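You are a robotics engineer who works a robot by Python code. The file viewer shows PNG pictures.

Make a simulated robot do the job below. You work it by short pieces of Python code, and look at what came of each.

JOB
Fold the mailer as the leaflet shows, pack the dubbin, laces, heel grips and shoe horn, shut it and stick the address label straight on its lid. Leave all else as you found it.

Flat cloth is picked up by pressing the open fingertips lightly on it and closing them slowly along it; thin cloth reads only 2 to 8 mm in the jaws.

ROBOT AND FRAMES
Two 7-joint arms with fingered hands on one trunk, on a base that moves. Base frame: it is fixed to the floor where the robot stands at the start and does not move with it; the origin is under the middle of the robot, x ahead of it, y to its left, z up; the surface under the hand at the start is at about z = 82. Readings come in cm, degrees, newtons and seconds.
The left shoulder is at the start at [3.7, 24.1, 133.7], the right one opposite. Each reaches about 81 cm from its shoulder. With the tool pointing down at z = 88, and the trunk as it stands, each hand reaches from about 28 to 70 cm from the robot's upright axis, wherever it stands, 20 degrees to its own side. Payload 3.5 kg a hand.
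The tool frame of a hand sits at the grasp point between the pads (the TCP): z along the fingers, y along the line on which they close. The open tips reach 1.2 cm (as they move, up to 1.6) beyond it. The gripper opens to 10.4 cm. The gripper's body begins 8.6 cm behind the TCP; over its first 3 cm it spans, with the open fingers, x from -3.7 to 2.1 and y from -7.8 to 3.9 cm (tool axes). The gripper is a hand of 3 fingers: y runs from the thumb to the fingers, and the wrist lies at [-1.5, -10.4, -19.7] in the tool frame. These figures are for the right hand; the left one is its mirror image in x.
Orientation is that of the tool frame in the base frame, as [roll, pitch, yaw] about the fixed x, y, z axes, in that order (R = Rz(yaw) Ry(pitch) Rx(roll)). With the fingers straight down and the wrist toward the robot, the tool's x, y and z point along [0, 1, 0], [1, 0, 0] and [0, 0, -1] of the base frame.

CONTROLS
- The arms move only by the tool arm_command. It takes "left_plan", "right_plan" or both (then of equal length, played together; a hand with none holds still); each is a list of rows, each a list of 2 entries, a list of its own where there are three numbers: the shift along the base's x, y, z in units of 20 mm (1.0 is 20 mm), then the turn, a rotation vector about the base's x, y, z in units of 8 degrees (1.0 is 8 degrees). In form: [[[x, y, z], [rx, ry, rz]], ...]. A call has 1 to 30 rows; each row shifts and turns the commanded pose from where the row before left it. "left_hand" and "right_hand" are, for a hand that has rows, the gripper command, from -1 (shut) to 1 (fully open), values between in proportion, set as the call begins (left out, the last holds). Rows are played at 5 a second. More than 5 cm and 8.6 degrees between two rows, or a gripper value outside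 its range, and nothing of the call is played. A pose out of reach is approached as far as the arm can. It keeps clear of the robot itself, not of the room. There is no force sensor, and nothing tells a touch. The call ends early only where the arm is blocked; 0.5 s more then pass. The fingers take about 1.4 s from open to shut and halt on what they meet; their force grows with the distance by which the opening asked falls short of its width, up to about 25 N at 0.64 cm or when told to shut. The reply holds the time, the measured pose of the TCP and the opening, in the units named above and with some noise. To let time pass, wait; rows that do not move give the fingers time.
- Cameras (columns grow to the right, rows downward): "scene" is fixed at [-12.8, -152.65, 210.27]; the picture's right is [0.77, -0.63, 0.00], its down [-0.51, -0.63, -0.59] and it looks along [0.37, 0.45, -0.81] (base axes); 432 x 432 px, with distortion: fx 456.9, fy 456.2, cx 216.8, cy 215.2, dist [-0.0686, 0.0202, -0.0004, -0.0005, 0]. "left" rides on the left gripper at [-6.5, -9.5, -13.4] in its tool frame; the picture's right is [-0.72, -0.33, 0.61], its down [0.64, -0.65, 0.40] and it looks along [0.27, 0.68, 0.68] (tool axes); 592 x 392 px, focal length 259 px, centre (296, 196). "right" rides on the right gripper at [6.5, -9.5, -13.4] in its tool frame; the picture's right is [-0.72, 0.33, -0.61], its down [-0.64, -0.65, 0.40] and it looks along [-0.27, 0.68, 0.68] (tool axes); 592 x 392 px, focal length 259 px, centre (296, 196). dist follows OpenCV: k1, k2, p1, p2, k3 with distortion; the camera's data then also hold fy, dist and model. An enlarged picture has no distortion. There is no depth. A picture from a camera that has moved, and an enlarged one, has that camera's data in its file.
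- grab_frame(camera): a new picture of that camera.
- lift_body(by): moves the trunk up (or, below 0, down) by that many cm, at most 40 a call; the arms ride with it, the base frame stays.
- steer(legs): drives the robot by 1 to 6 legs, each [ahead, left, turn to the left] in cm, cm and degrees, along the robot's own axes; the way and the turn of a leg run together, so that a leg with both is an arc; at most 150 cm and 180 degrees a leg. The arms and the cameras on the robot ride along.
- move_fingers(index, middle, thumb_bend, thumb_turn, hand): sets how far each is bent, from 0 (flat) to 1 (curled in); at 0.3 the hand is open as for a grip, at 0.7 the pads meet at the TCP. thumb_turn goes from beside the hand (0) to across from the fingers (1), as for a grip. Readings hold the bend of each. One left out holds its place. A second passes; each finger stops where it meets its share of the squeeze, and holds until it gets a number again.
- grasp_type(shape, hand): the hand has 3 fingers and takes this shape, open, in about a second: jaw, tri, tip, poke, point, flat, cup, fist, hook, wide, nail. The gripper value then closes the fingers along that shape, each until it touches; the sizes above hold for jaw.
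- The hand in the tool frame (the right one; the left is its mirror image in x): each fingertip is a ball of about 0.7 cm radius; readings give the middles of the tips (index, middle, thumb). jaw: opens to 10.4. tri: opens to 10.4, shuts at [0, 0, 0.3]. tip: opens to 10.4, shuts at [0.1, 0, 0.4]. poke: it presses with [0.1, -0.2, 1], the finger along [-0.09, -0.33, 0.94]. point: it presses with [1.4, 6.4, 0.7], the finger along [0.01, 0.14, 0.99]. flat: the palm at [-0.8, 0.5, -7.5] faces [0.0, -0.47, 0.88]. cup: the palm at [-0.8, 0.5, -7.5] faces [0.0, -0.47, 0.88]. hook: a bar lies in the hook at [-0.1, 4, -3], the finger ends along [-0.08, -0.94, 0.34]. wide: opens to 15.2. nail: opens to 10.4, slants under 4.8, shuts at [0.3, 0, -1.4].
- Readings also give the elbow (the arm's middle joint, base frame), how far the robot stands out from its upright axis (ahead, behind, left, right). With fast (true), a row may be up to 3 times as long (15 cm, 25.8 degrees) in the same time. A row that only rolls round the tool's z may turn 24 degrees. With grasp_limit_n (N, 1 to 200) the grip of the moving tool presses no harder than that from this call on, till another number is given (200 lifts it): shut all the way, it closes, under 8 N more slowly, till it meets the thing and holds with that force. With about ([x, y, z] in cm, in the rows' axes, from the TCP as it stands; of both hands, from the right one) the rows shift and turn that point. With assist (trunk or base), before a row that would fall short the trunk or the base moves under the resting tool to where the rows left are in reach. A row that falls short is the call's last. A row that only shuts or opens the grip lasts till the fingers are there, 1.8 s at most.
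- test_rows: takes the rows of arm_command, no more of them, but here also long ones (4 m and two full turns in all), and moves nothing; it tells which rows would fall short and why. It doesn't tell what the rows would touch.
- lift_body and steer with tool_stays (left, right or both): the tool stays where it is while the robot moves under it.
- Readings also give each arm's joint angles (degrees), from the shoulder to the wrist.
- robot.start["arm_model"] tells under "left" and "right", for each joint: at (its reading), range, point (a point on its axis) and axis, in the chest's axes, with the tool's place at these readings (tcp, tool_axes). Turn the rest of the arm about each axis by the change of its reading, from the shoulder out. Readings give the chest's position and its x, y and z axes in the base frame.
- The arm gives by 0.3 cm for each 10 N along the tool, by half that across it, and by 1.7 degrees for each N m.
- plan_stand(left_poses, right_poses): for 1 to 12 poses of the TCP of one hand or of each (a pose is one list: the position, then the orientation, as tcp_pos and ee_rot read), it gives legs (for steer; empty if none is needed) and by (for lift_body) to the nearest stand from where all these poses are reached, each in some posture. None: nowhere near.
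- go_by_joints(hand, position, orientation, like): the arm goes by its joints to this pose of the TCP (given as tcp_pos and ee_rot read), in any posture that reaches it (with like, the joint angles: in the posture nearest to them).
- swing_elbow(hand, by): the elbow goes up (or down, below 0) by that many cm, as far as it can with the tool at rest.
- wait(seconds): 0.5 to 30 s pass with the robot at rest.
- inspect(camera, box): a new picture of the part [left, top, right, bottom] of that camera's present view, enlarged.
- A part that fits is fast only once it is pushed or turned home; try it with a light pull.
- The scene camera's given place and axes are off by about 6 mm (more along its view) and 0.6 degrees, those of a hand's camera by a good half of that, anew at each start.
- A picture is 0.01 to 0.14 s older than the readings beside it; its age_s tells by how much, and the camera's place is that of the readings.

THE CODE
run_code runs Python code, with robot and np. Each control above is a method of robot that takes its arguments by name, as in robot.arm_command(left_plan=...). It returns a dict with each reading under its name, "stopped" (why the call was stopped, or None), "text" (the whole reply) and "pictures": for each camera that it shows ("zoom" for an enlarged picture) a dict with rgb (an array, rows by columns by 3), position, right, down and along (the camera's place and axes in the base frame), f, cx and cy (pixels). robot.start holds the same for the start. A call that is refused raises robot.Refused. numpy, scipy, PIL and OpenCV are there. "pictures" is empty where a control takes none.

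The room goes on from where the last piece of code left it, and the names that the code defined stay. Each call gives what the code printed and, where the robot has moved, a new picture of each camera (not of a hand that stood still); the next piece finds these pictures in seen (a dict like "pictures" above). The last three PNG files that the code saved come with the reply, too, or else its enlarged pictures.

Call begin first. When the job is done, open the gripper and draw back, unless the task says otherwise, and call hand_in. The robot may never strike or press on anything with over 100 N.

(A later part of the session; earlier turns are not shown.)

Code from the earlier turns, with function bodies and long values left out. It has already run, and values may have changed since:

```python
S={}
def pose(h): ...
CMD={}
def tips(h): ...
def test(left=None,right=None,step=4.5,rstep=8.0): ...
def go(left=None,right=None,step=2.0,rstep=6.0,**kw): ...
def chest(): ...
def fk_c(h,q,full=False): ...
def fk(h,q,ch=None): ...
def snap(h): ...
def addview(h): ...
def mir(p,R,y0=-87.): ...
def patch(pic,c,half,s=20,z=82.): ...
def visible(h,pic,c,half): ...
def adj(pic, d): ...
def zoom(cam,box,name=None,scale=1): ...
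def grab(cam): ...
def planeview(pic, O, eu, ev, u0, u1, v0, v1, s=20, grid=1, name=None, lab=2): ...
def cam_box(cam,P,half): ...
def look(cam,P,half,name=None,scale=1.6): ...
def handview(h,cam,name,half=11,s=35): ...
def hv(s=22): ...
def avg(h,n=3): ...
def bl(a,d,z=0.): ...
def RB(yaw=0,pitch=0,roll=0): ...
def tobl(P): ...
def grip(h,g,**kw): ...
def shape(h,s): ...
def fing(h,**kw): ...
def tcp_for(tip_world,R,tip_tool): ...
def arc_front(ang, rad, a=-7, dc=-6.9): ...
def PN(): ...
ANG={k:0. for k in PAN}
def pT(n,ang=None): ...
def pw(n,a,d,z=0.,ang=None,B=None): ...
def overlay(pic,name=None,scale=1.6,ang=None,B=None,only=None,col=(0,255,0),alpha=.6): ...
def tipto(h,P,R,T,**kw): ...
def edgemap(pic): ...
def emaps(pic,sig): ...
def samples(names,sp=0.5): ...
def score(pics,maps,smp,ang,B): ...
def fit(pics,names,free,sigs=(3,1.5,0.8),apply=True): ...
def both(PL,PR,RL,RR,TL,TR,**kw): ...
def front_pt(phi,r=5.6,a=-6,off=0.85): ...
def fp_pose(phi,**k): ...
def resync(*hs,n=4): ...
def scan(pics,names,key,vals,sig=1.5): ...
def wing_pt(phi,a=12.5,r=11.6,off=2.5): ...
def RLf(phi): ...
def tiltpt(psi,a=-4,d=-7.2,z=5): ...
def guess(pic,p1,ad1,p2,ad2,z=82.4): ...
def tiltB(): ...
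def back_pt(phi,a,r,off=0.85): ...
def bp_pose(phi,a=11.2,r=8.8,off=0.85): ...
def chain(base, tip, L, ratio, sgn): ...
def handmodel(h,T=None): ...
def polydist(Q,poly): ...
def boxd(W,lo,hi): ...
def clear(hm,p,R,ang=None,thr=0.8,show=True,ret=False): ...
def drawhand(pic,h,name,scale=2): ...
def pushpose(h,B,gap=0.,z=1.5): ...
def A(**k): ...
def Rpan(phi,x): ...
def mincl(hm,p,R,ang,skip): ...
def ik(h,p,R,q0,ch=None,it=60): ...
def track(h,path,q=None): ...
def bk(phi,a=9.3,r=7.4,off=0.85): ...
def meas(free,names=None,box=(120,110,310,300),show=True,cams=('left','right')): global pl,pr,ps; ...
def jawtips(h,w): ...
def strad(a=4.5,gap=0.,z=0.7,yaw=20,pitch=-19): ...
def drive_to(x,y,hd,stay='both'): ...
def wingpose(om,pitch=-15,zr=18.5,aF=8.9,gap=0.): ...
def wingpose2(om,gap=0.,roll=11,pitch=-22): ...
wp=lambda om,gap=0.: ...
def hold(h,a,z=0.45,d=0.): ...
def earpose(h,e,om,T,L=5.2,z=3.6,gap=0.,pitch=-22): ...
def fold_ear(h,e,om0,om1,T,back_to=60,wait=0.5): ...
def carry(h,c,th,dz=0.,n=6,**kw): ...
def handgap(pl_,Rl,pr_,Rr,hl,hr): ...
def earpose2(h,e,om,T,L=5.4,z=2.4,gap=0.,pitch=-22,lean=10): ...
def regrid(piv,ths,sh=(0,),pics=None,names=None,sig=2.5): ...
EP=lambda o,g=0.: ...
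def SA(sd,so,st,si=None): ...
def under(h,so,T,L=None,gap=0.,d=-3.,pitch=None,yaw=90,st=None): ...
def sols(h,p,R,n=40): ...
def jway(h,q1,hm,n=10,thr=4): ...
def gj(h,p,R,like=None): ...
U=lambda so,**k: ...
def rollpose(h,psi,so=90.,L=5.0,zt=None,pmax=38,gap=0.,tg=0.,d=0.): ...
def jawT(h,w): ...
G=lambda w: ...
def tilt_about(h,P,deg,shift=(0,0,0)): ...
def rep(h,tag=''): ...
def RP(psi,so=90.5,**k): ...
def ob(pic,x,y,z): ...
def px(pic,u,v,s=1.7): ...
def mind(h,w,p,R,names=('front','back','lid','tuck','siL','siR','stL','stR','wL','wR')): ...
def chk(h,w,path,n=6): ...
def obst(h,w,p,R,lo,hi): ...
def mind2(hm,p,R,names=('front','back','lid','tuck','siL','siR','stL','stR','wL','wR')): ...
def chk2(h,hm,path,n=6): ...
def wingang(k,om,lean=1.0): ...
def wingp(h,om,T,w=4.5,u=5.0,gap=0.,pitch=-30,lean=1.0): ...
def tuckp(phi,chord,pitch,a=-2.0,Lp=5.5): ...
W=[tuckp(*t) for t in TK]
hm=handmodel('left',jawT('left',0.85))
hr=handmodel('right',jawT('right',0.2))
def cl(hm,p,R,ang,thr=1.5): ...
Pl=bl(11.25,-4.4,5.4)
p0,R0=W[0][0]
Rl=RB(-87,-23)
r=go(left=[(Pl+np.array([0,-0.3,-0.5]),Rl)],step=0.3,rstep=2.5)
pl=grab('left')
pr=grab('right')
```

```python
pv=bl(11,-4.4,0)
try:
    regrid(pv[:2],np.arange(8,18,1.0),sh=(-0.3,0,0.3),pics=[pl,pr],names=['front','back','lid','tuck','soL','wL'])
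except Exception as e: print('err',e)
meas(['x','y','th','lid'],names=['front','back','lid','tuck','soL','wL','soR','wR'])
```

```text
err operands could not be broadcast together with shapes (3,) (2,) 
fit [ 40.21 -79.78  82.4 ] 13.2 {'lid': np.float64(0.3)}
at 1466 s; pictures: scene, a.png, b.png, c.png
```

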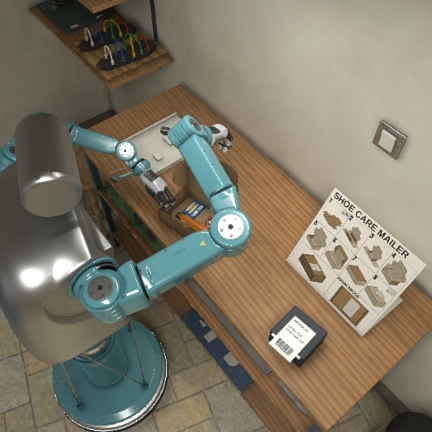

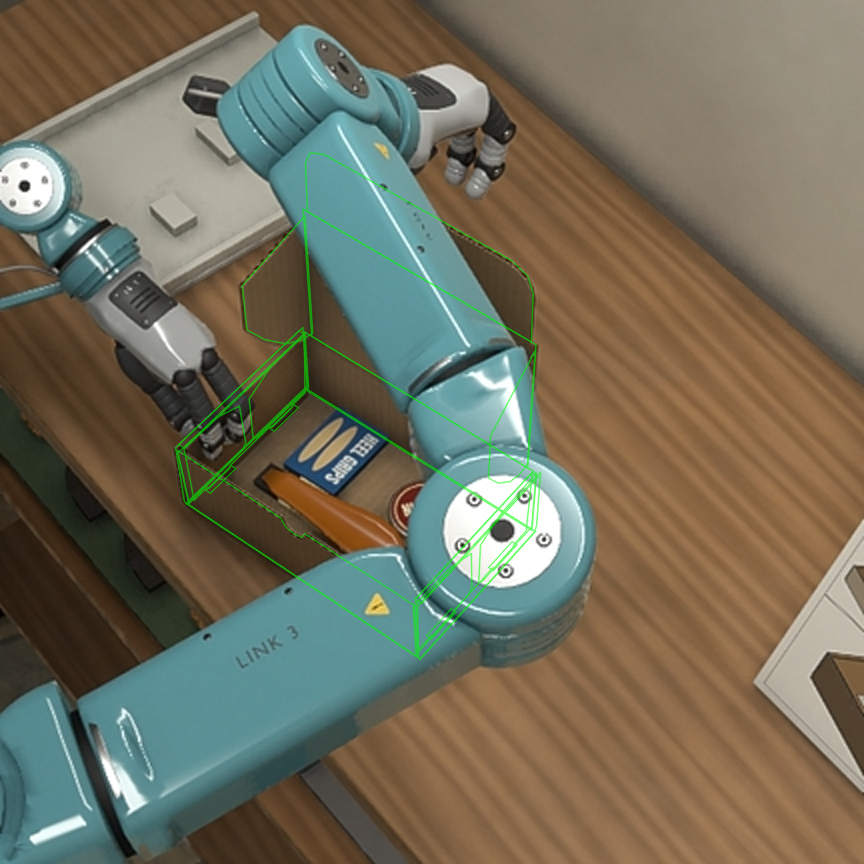

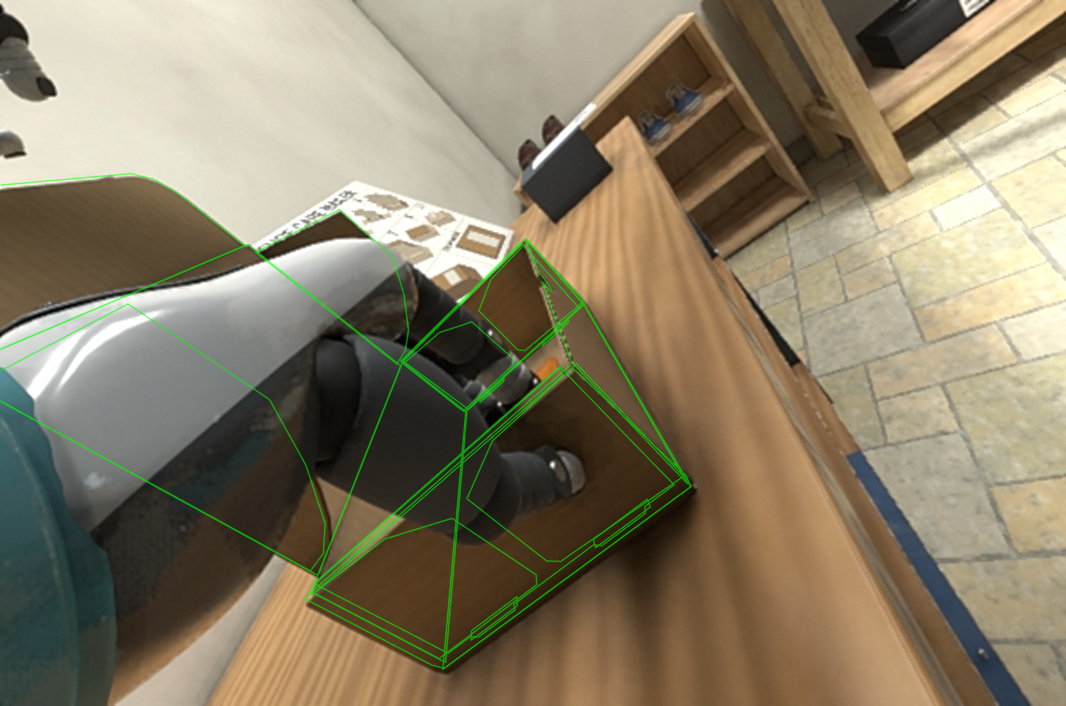

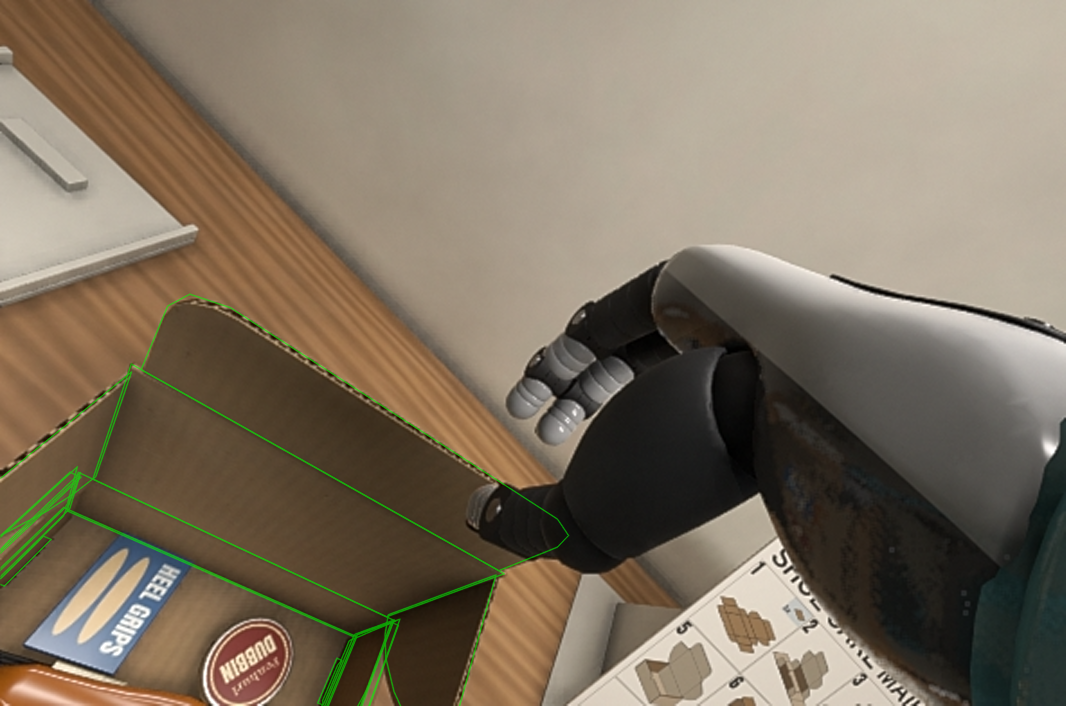

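```python
TK=[(0,0,-8),(4,13,-34),(15,14,-42),(30,15,-48),(60,15,-60),(90,12,-75),(118,10,-85)]
W=[tuckp(*t) for t in TK]
pL,RL=pose('left')
for (p,R),ang in W: print(np.round(p,1),round(ang['lid'],1),ang['tuck'],cl(hm,pL,RL,ang,2.0).get('wL'),handgap(pL,RL,p,R,hm,hr)[0])
p0,R0=W[0][0]
pathR=[(p0+np.array([0,0,4]),R0)]+[w[0] for w in W]
print(test(right=pathR))
r=go(right=[(p0+np.array([0,0,4]),R0),(p0,R0)],step=1.2); rep('right')
pr=grab('right'); overlay(pr,'r.png')
```

```text
[ 47.6 -80.1 109.3] 0.4 0 None 18.08
[ 43.2 -81.1 108.8] 12.3 4 0.8 15.9
[ 42.9 -81.2 108.5] 10.2 15 1.1 15.5
[ 42.6 -81.3 108.1] 7.1 30 1.6 14.43
[ 43.  -81.2 106.5] -0.5 60 None 10.93
[ 44.3 -80.9 104.3] -9.1 90 None 6.64
[ 45.2 -80.7 101.8] -12.7 118 None 4.29
every row is in reach
right fingertips at the last pose, as now bent (base frame): [[45.7, -79.9, 104.0], [46.1, -81.5, 104.0], [45.4, -80.6, 99.6]]
 w 2.86 bend [0.59, 0.59, 0.59, 1.0] tips [[-1.25, 9.32, 27.02], [-2.99, 9.37, 27.03], [-1.86, 4.83, 26.45]] err [0.13 0.01 0.16]
at 1469 s; pictures: scene, right, r.png
```

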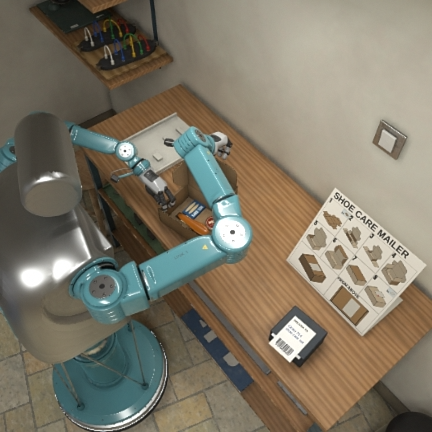

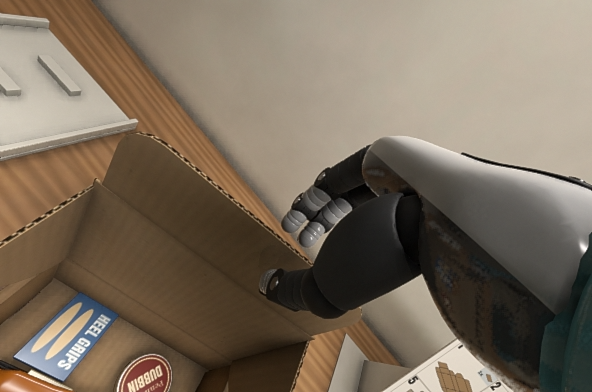

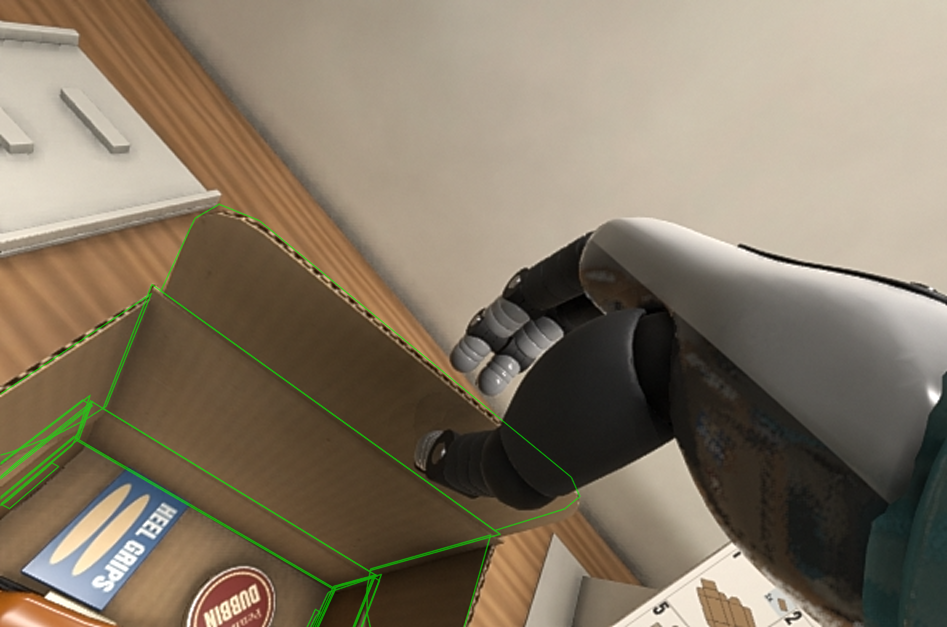

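```python
grip('right',-1); rep('right','pinch')
r=go(right=[W[1][0]],step=1.0,rstep=5); rep('right','lean')
r=go(right=[W[2][0],W[3][0]],step=0.4,rstep=3); rep('right','30'); rep('left')
ANG.update(lid=W[3][1]['lid'],tuck=30)
meas(['lid','tuck'],names=['front','back','lid','tuck','soL','wL','soR','wR'])
```

```text
pinch w 0.0 bend [0.69, 0.7, 0.71, 1.0] tips [[-1.16, 7.73, 26.55], [-3.12, 7.62, 26.8], [-1.82, 6.5, 26.69]] err [0.16 0.01 0.12]
lean w 0.0 bend [0.69, 0.7, 0.7, 1.0] tips [[-1.31, 3.23, 26.49], [-3.12, 3.28, 26.65], [-1.86, 2.24, 26.0]] err [ 0.13 -0.03  0.23]
30 w 0.0 bend [0.68, 0.7, 0.7, 1.0] tips [[-1.23, 2.79, 26.23], [-2.86, 2.68, 26.27], [-1.91, 1.82, 25.4]] err [ 0.07 -0.03  0.42]
 w 0.61 bend [0.7, 0.7, 0.65, 1.0] tips [[10.08, -5.01, 5.14], [9.96, -3.08, 5.21], [11.84, -4.11, 4.58]] err [-0.33  0.1   0.32]
fit [ 40.21 -79.78  82.4 ] 13.2 {'lid': np.float64(11.1), 'tuck': np.float64(16.6)}
at 1478 s; pictures: scene, right, a.png, b.png, c.png
```

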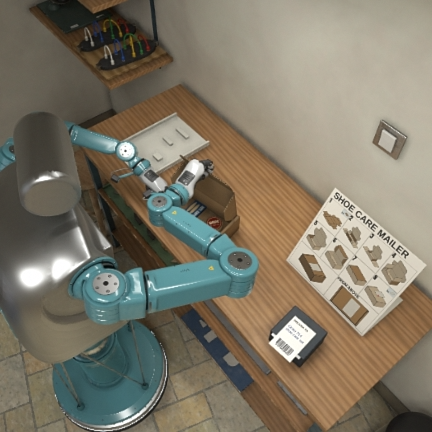

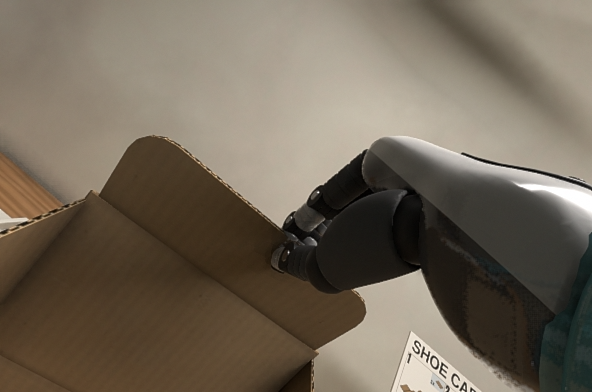

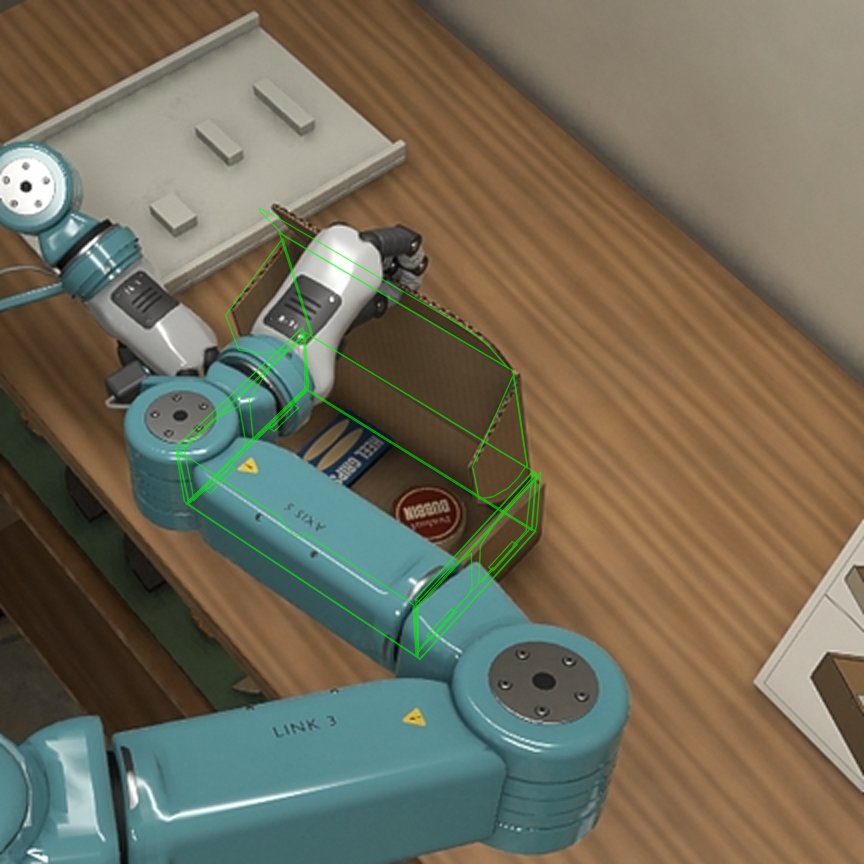

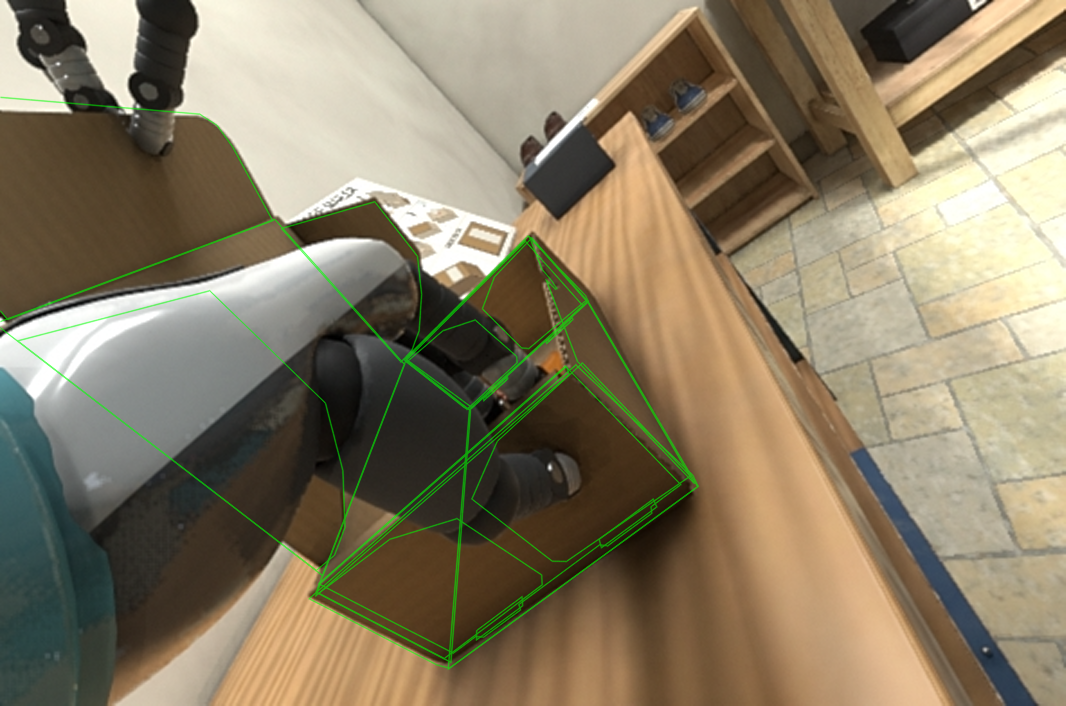

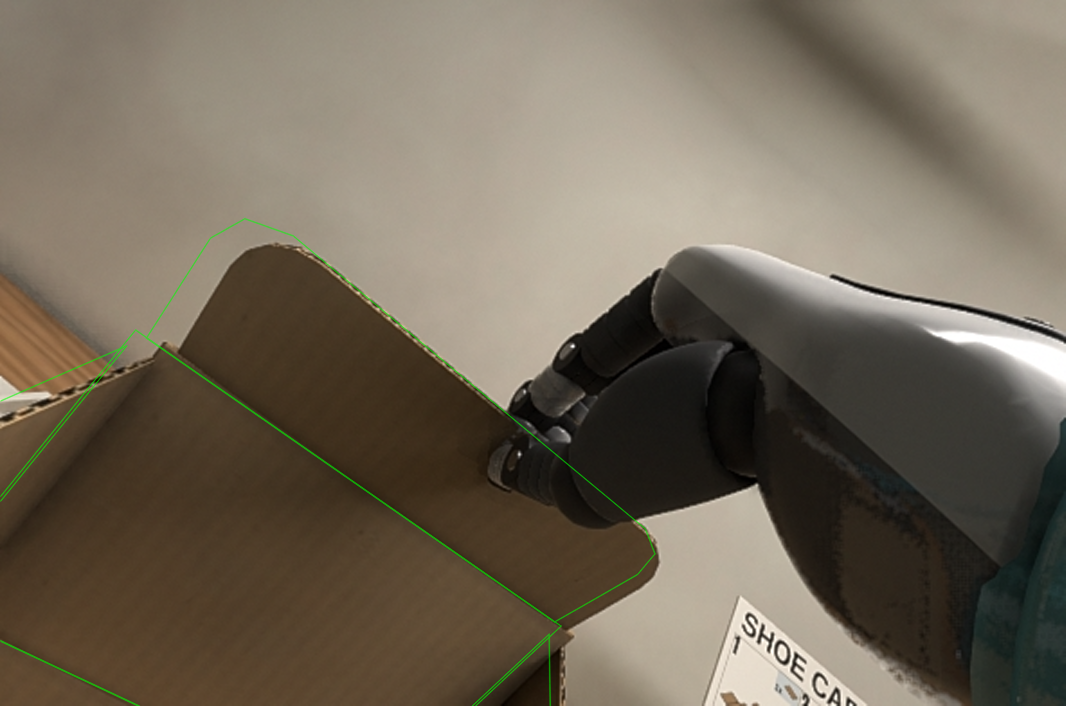

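```python
meas(['x','y','th','lid','tuck'],names=['front','back','lid','tuck','soL','wL','soR','wR'])
print([np.round(tobl(t),2) for t in tips('right')])
```

```text
fit [ 40.04 -80.22  82.4 ] 10.49 {'lid': np.float64(8.2), 'tuck': np.float64(21.5)}
[array([-0.68,  3.09, 26.22]), array([-2.47,  3.08, 26.25]), array([-1.4 ,  2.16, 25.39])]
at 1478 s; pictures: scene, a.png, b.png, c.png
```

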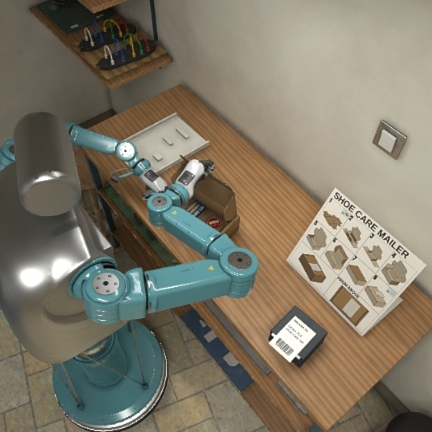

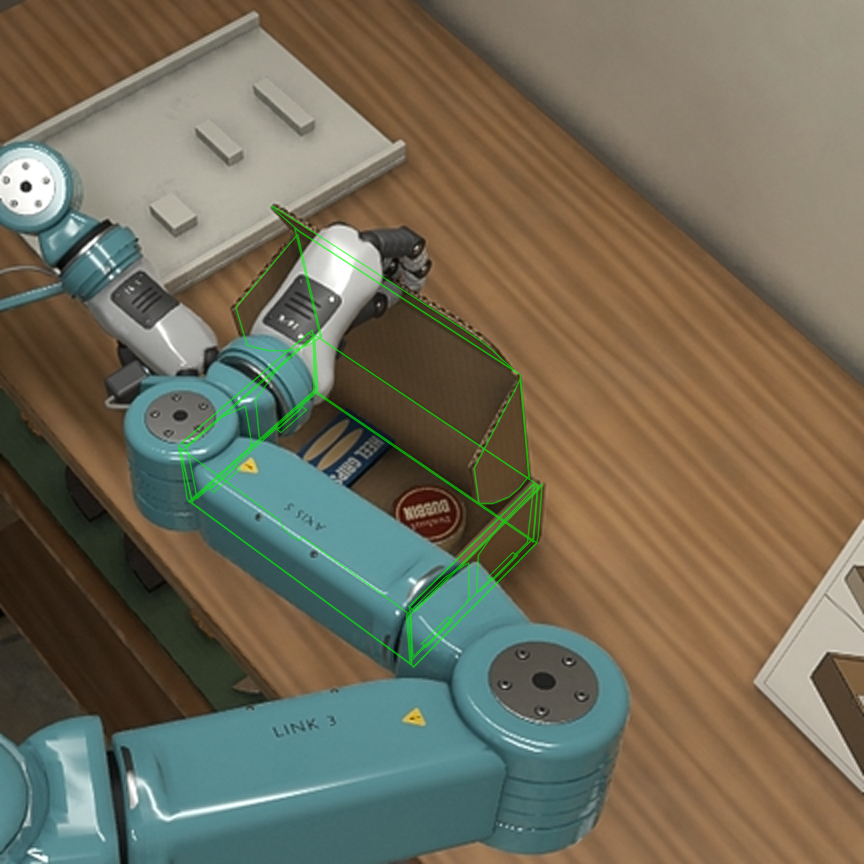

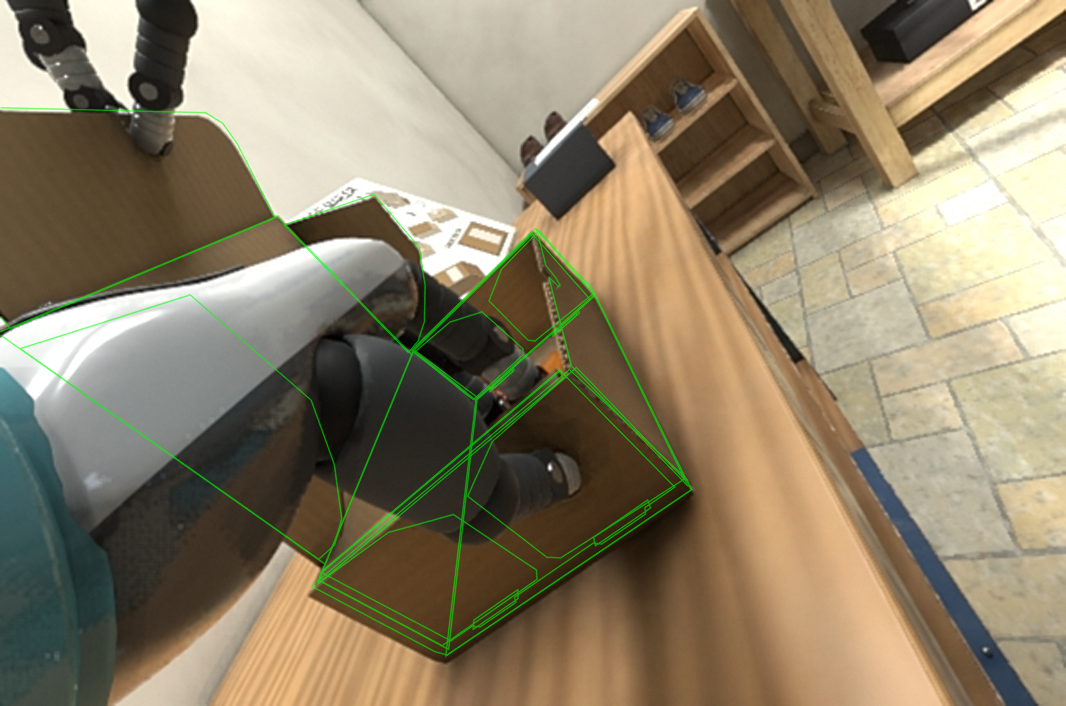

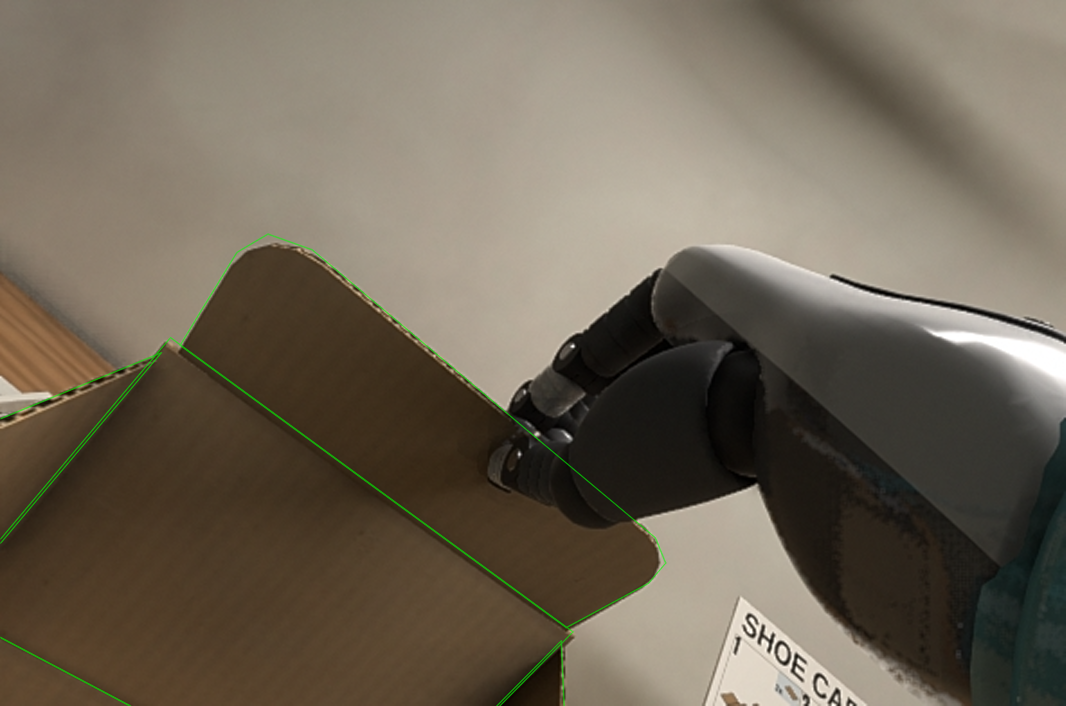

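```python
TK=[(45,14,-52),(60,14,-60)]
W=[tuckp(*t,a=-1.5) for t in TK]
r=go(right=[w[0] for w in W],step=0.4,rstep=3); rep('right','60'); rep('left')
TK=[(75,13,-67),(90,12,-75)]
W=[tuckp(*t,a=-1.5) for t in TK]
r=go(right=[w[0] for w in W],step=0.5,rstep=3); rep('right','90'); rep('left')
ANG.update(lid=W[-1][1]['lid'],tuck=88)
meas(['x','y','th','lid','tuck'],names=['front','back','lid','tuck','soL','wL','soR','wR'])
```

```text
60 w 0.0 bend [0.69, 0.7, 0.71, 1.0] tips [[-0.66, 3.31, 24.99], [-2.43, 3.32, 25.08], [-1.25, 2.61, 24.06]] err [ 0.21 -0.08  0.53]
 w 0.66 bend [0.7, 0.7, 0.65, 1.0] tips [[10.34, -4.95, 5.16], [10.3, -3.13, 5.26], [12.14, -4.38, 4.58]] err [-0.26  0.07  0.32]
90 w 0.0 bend [0.7, 0.71, 0.71, 1.0] tips [[-0.85, 4.09, 22.61], [-2.64, 4.07, 22.7], [-1.49, 3.68, 21.62]] err [ 0.07 -0.14  0.33]
 w 0.65 bend [0.7, 0.7, 0.65, 1.0] tips [[10.31, -4.95, 5.16], [10.36, -3.15, 5.18], [12.12, -4.38, 4.57]] err [-0.29  0.07  0.32]
fit [ 40.19 -80.02  82.4 ] 10.79 {'lid': np.float64(-9.0), 'tuck': np.float64(88.2)}
at 1486 s; pictures: scene, right, a.png, b.png, c.png
```

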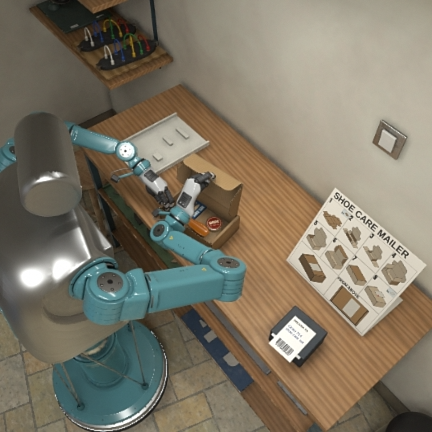

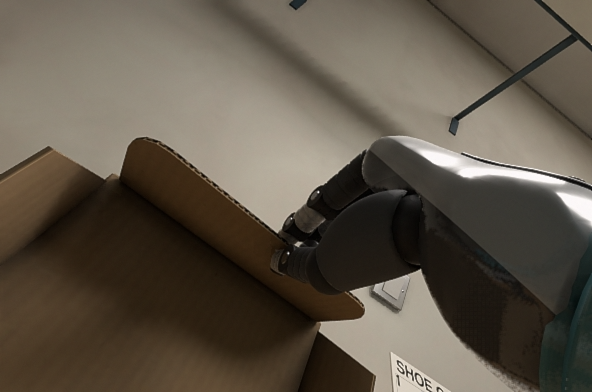

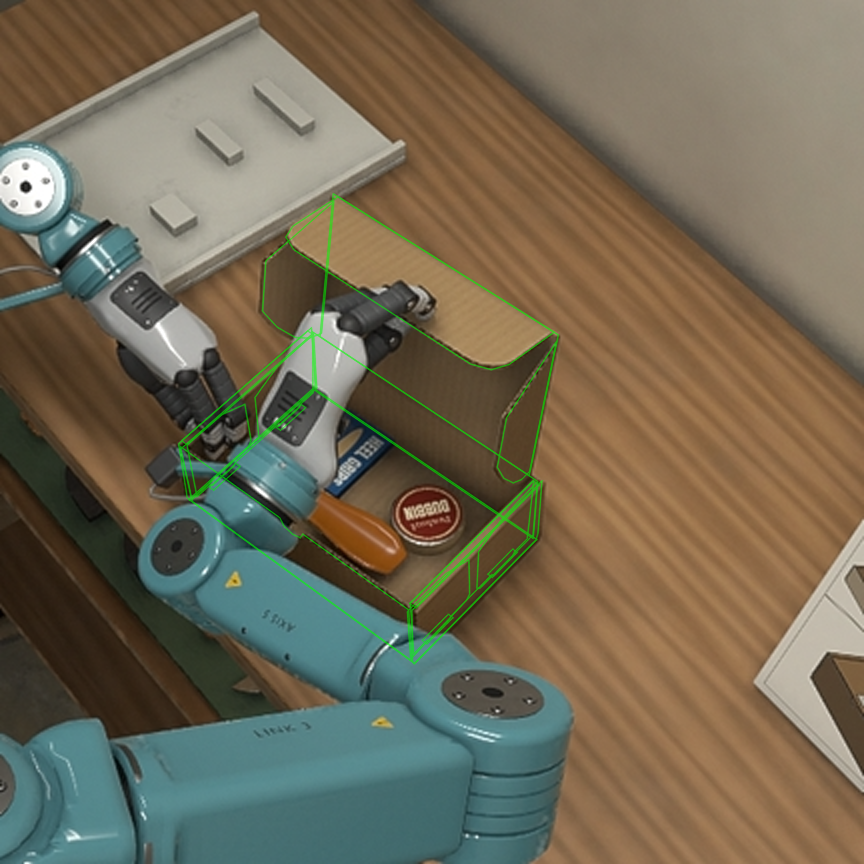

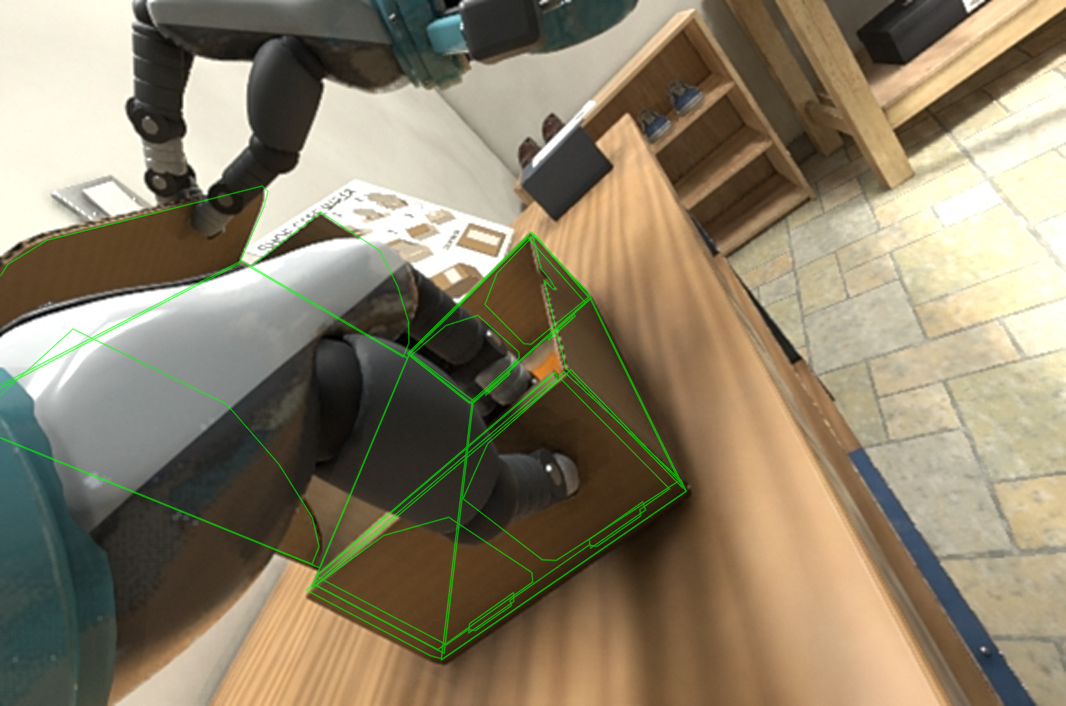

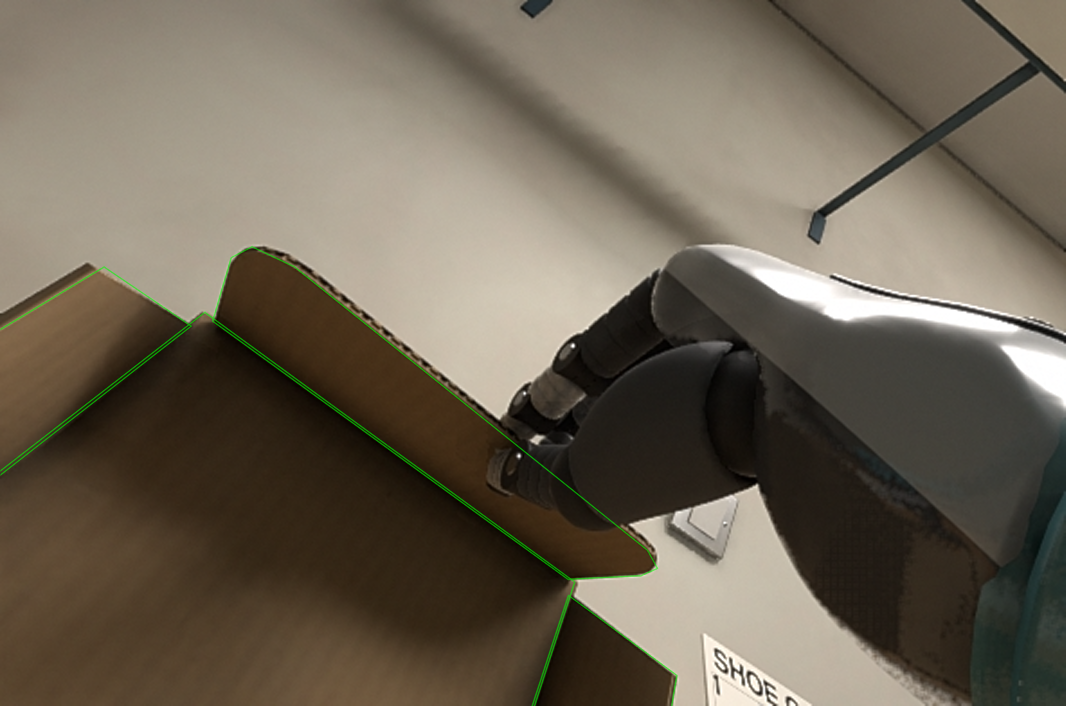

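```python
TK=[(98,12,-80),(107,12,-84)]
W=[tuckp(*t,a=-1.5) for t in TK]
r=go(right=[w[0] for w in W],step=0.5,rstep=3); rep('right','107')
ANG.update(lid=W[-1][1]['lid'],tuck=105)
meas(['lid','tuck'],names=['lid','tuck','wL','wR'],show=False)
TK=[(90,16,-78),(72,18,-70)]
W=[tuckp(*t,a=-1.5) for t in TK]
r=go(right=[w[0] for w in W],step=0.6,rstep=4); rep('right','72')
grip('right',G(3.5)); rep('right','open')
ANG.update(lid=0,tuck=72)
meas(['x','y','th','lid','tuck'],names=['front','back','lid','tuck','soL','wL','soR','wR'])
```

```text
107 w 0.0 bend [0.7, 0.71, 0.7, 1.0] tips [[-0.91, 4.32, 21.03], [-2.59, 4.31, 21.12], [-1.6, 4.25, 19.85]] err [ 0.02 -0.11  0.27]
fit [ 40.19 -80.02  82.4 ] 10.79 {'lid': np.float64(-11.4), 'tuck': np.float64(103.1)}
72 w 0.0 bend [0.7, 0.71, 0.71, 1.0] tips [[-0.93, 2.25, 23.33], [-2.67, 2.27, 23.41], [-1.51, 1.85, 22.21]] err [0.01 0.02 0.03]
open w 3.33 bend [0.56, 0.57, 0.58, 1.0] tips [[-0.87, 3.12, 25.22], [-2.67, 3.08, 25.14], [-1.49, 1.17, 20.59]] err [-0.04  0.03  0.01]
fit [ 40.25 -79.89  82.4 ] 11.79 {'lid': np.float64(-0.9), 'tuck': np.float64(73.0)}
at 1495 s; pictures: scene, right, a.png, b.png, c.png
```

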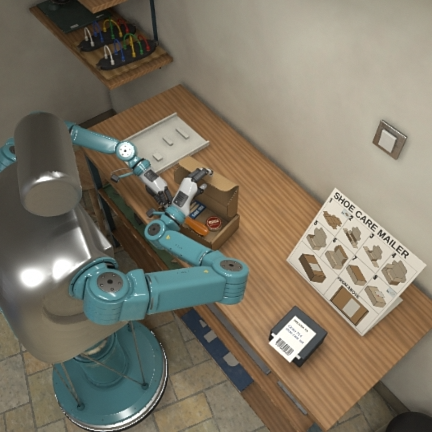

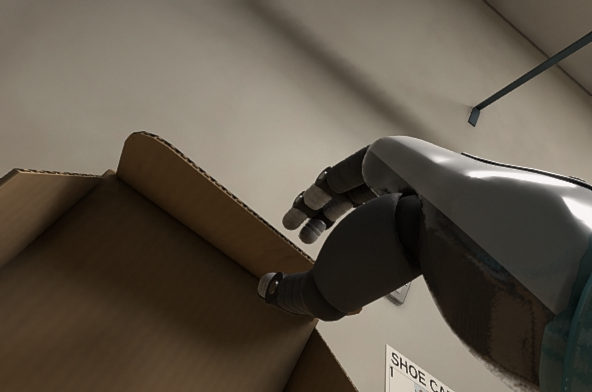

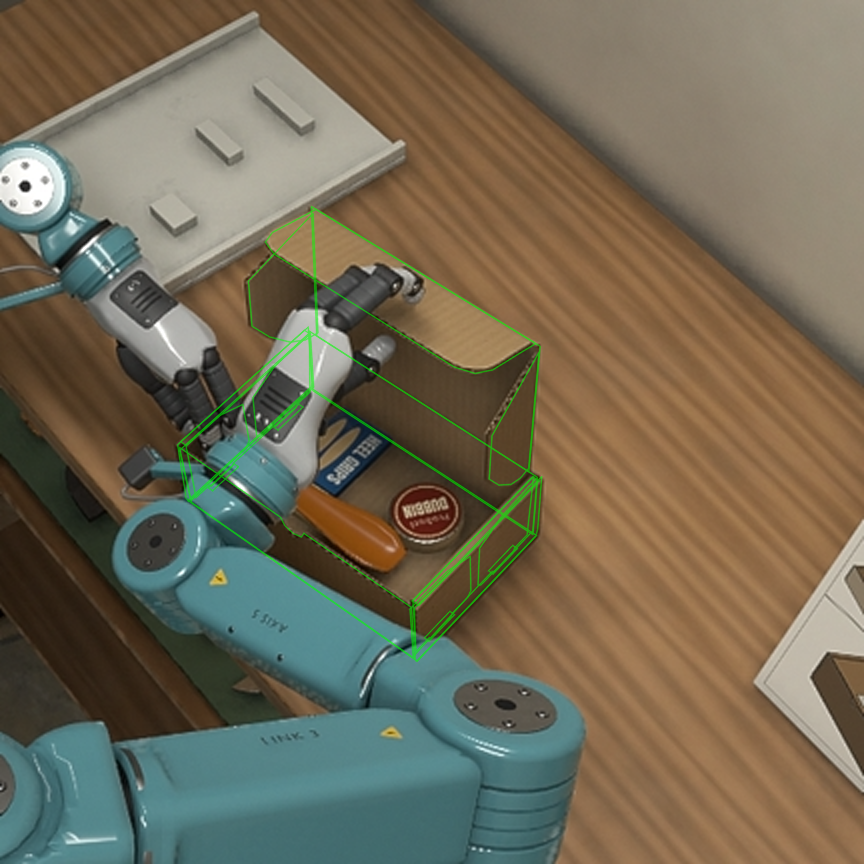

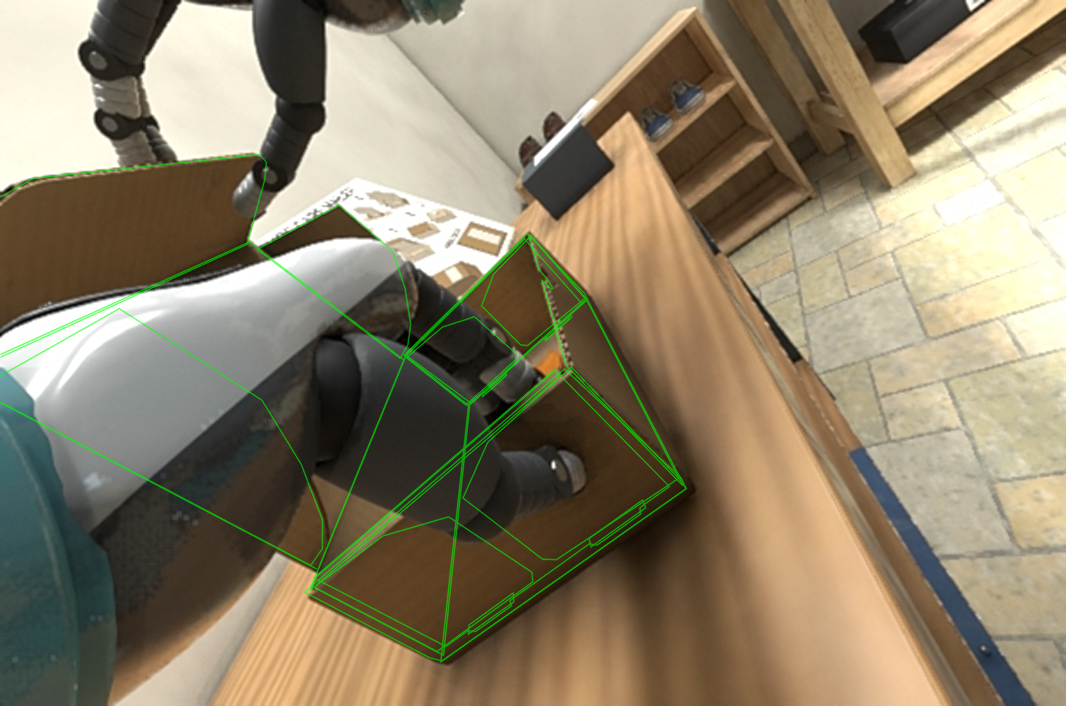

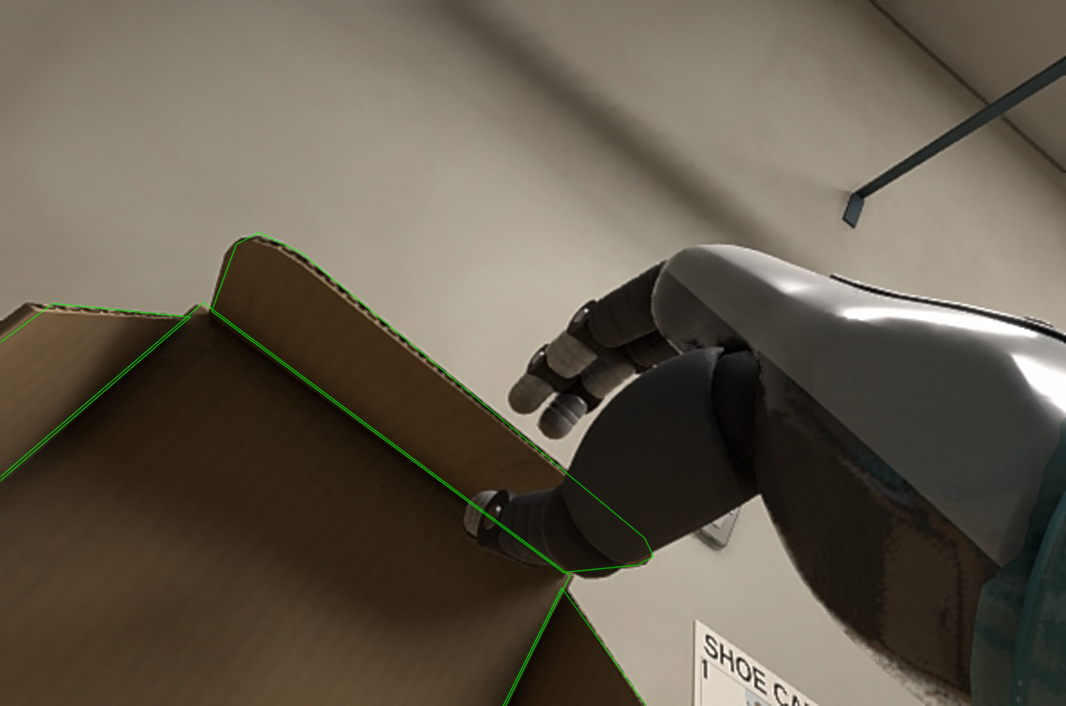

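```python
p,R=CMD['right'] if isinstance(CMD['right'],tuple) else pose('right')
p,R=pose('right')
pb=p-R[:,2]*5
r=go(right=[(pb,R),(pb+np.array([-2,0,7]),RB(0,-35))],step=1.5); print(r['ok']); rep('right')
r=go(left=[(Pl+np.array([0,-0.3,-0.1]),Rl)],step=0.3) if False else None
pL,RL=pose('left')
r=go(left=[(pL+np.array([0,0,-0.05]),RL)],step=0.3)
grip('left',G(3.2)); rep('left')
r=go(left=[(pL+np.array([0,0.3,4.5]),RL),(pL+np.array([0,9,7]),RL)],step=1.5); print(r['ok'])
meas(['x','y','th','lid','tuck'],names=['front','back','lid','tuck','soL','wL','soR','wR'])
print(S['right'].keys() if 'right' in S else S.keys())
```

```text
True
 w 3.33 bend [0.56, 0.57, 0.58, 1.0] tips [[-0.5, -2.69, 32.95], [-2.3, -2.76, 32.91], [-1.13, -6.94, 30.29]] err [ 0.04 -0.08  0.18]
 w 3.17 bend [0.58, 0.58, 0.58, 1.0] tips [[8.51, -5.28, 5.73], [8.47, -3.44, 5.8], [12.91, -4.42, 3.94]] err [-0.22 -0.02 -0.07]
True
fit [ 40.64 -79.99  82.4 ] 13.51 {'lid': np.float64(-0.2), 'tuck': np.float64(73.9)}
dict_keys(['stopped', 't', 'left_tcp_pos', 'left_ee_rot', 'left_width', 'left_shape', 'left_bend', 'left_fingertips', 'left_joint angles', 'left_elbow', 'right_tcp_pos', 'right_ee_rot', 'right_width', 'right_shape', 'right_bend', 'right_fingertips', 'right_joint angles', 'right_elbow', 'trunk travel left (down, up)', 'robot x, y, heading', 'stands out', 'chest position', 'chest axes', 'arm_model', 'left hand out of reach, approached as far as the arm can', "left joints allow a turn about the tool's z of", "right joints allow a turn about the tool's z of", 'right hand out of reach, approached as far as the arm can', 'cut short'])
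at 1505 s; pictures: scene, right, left, a.png, b.png, c.png
```

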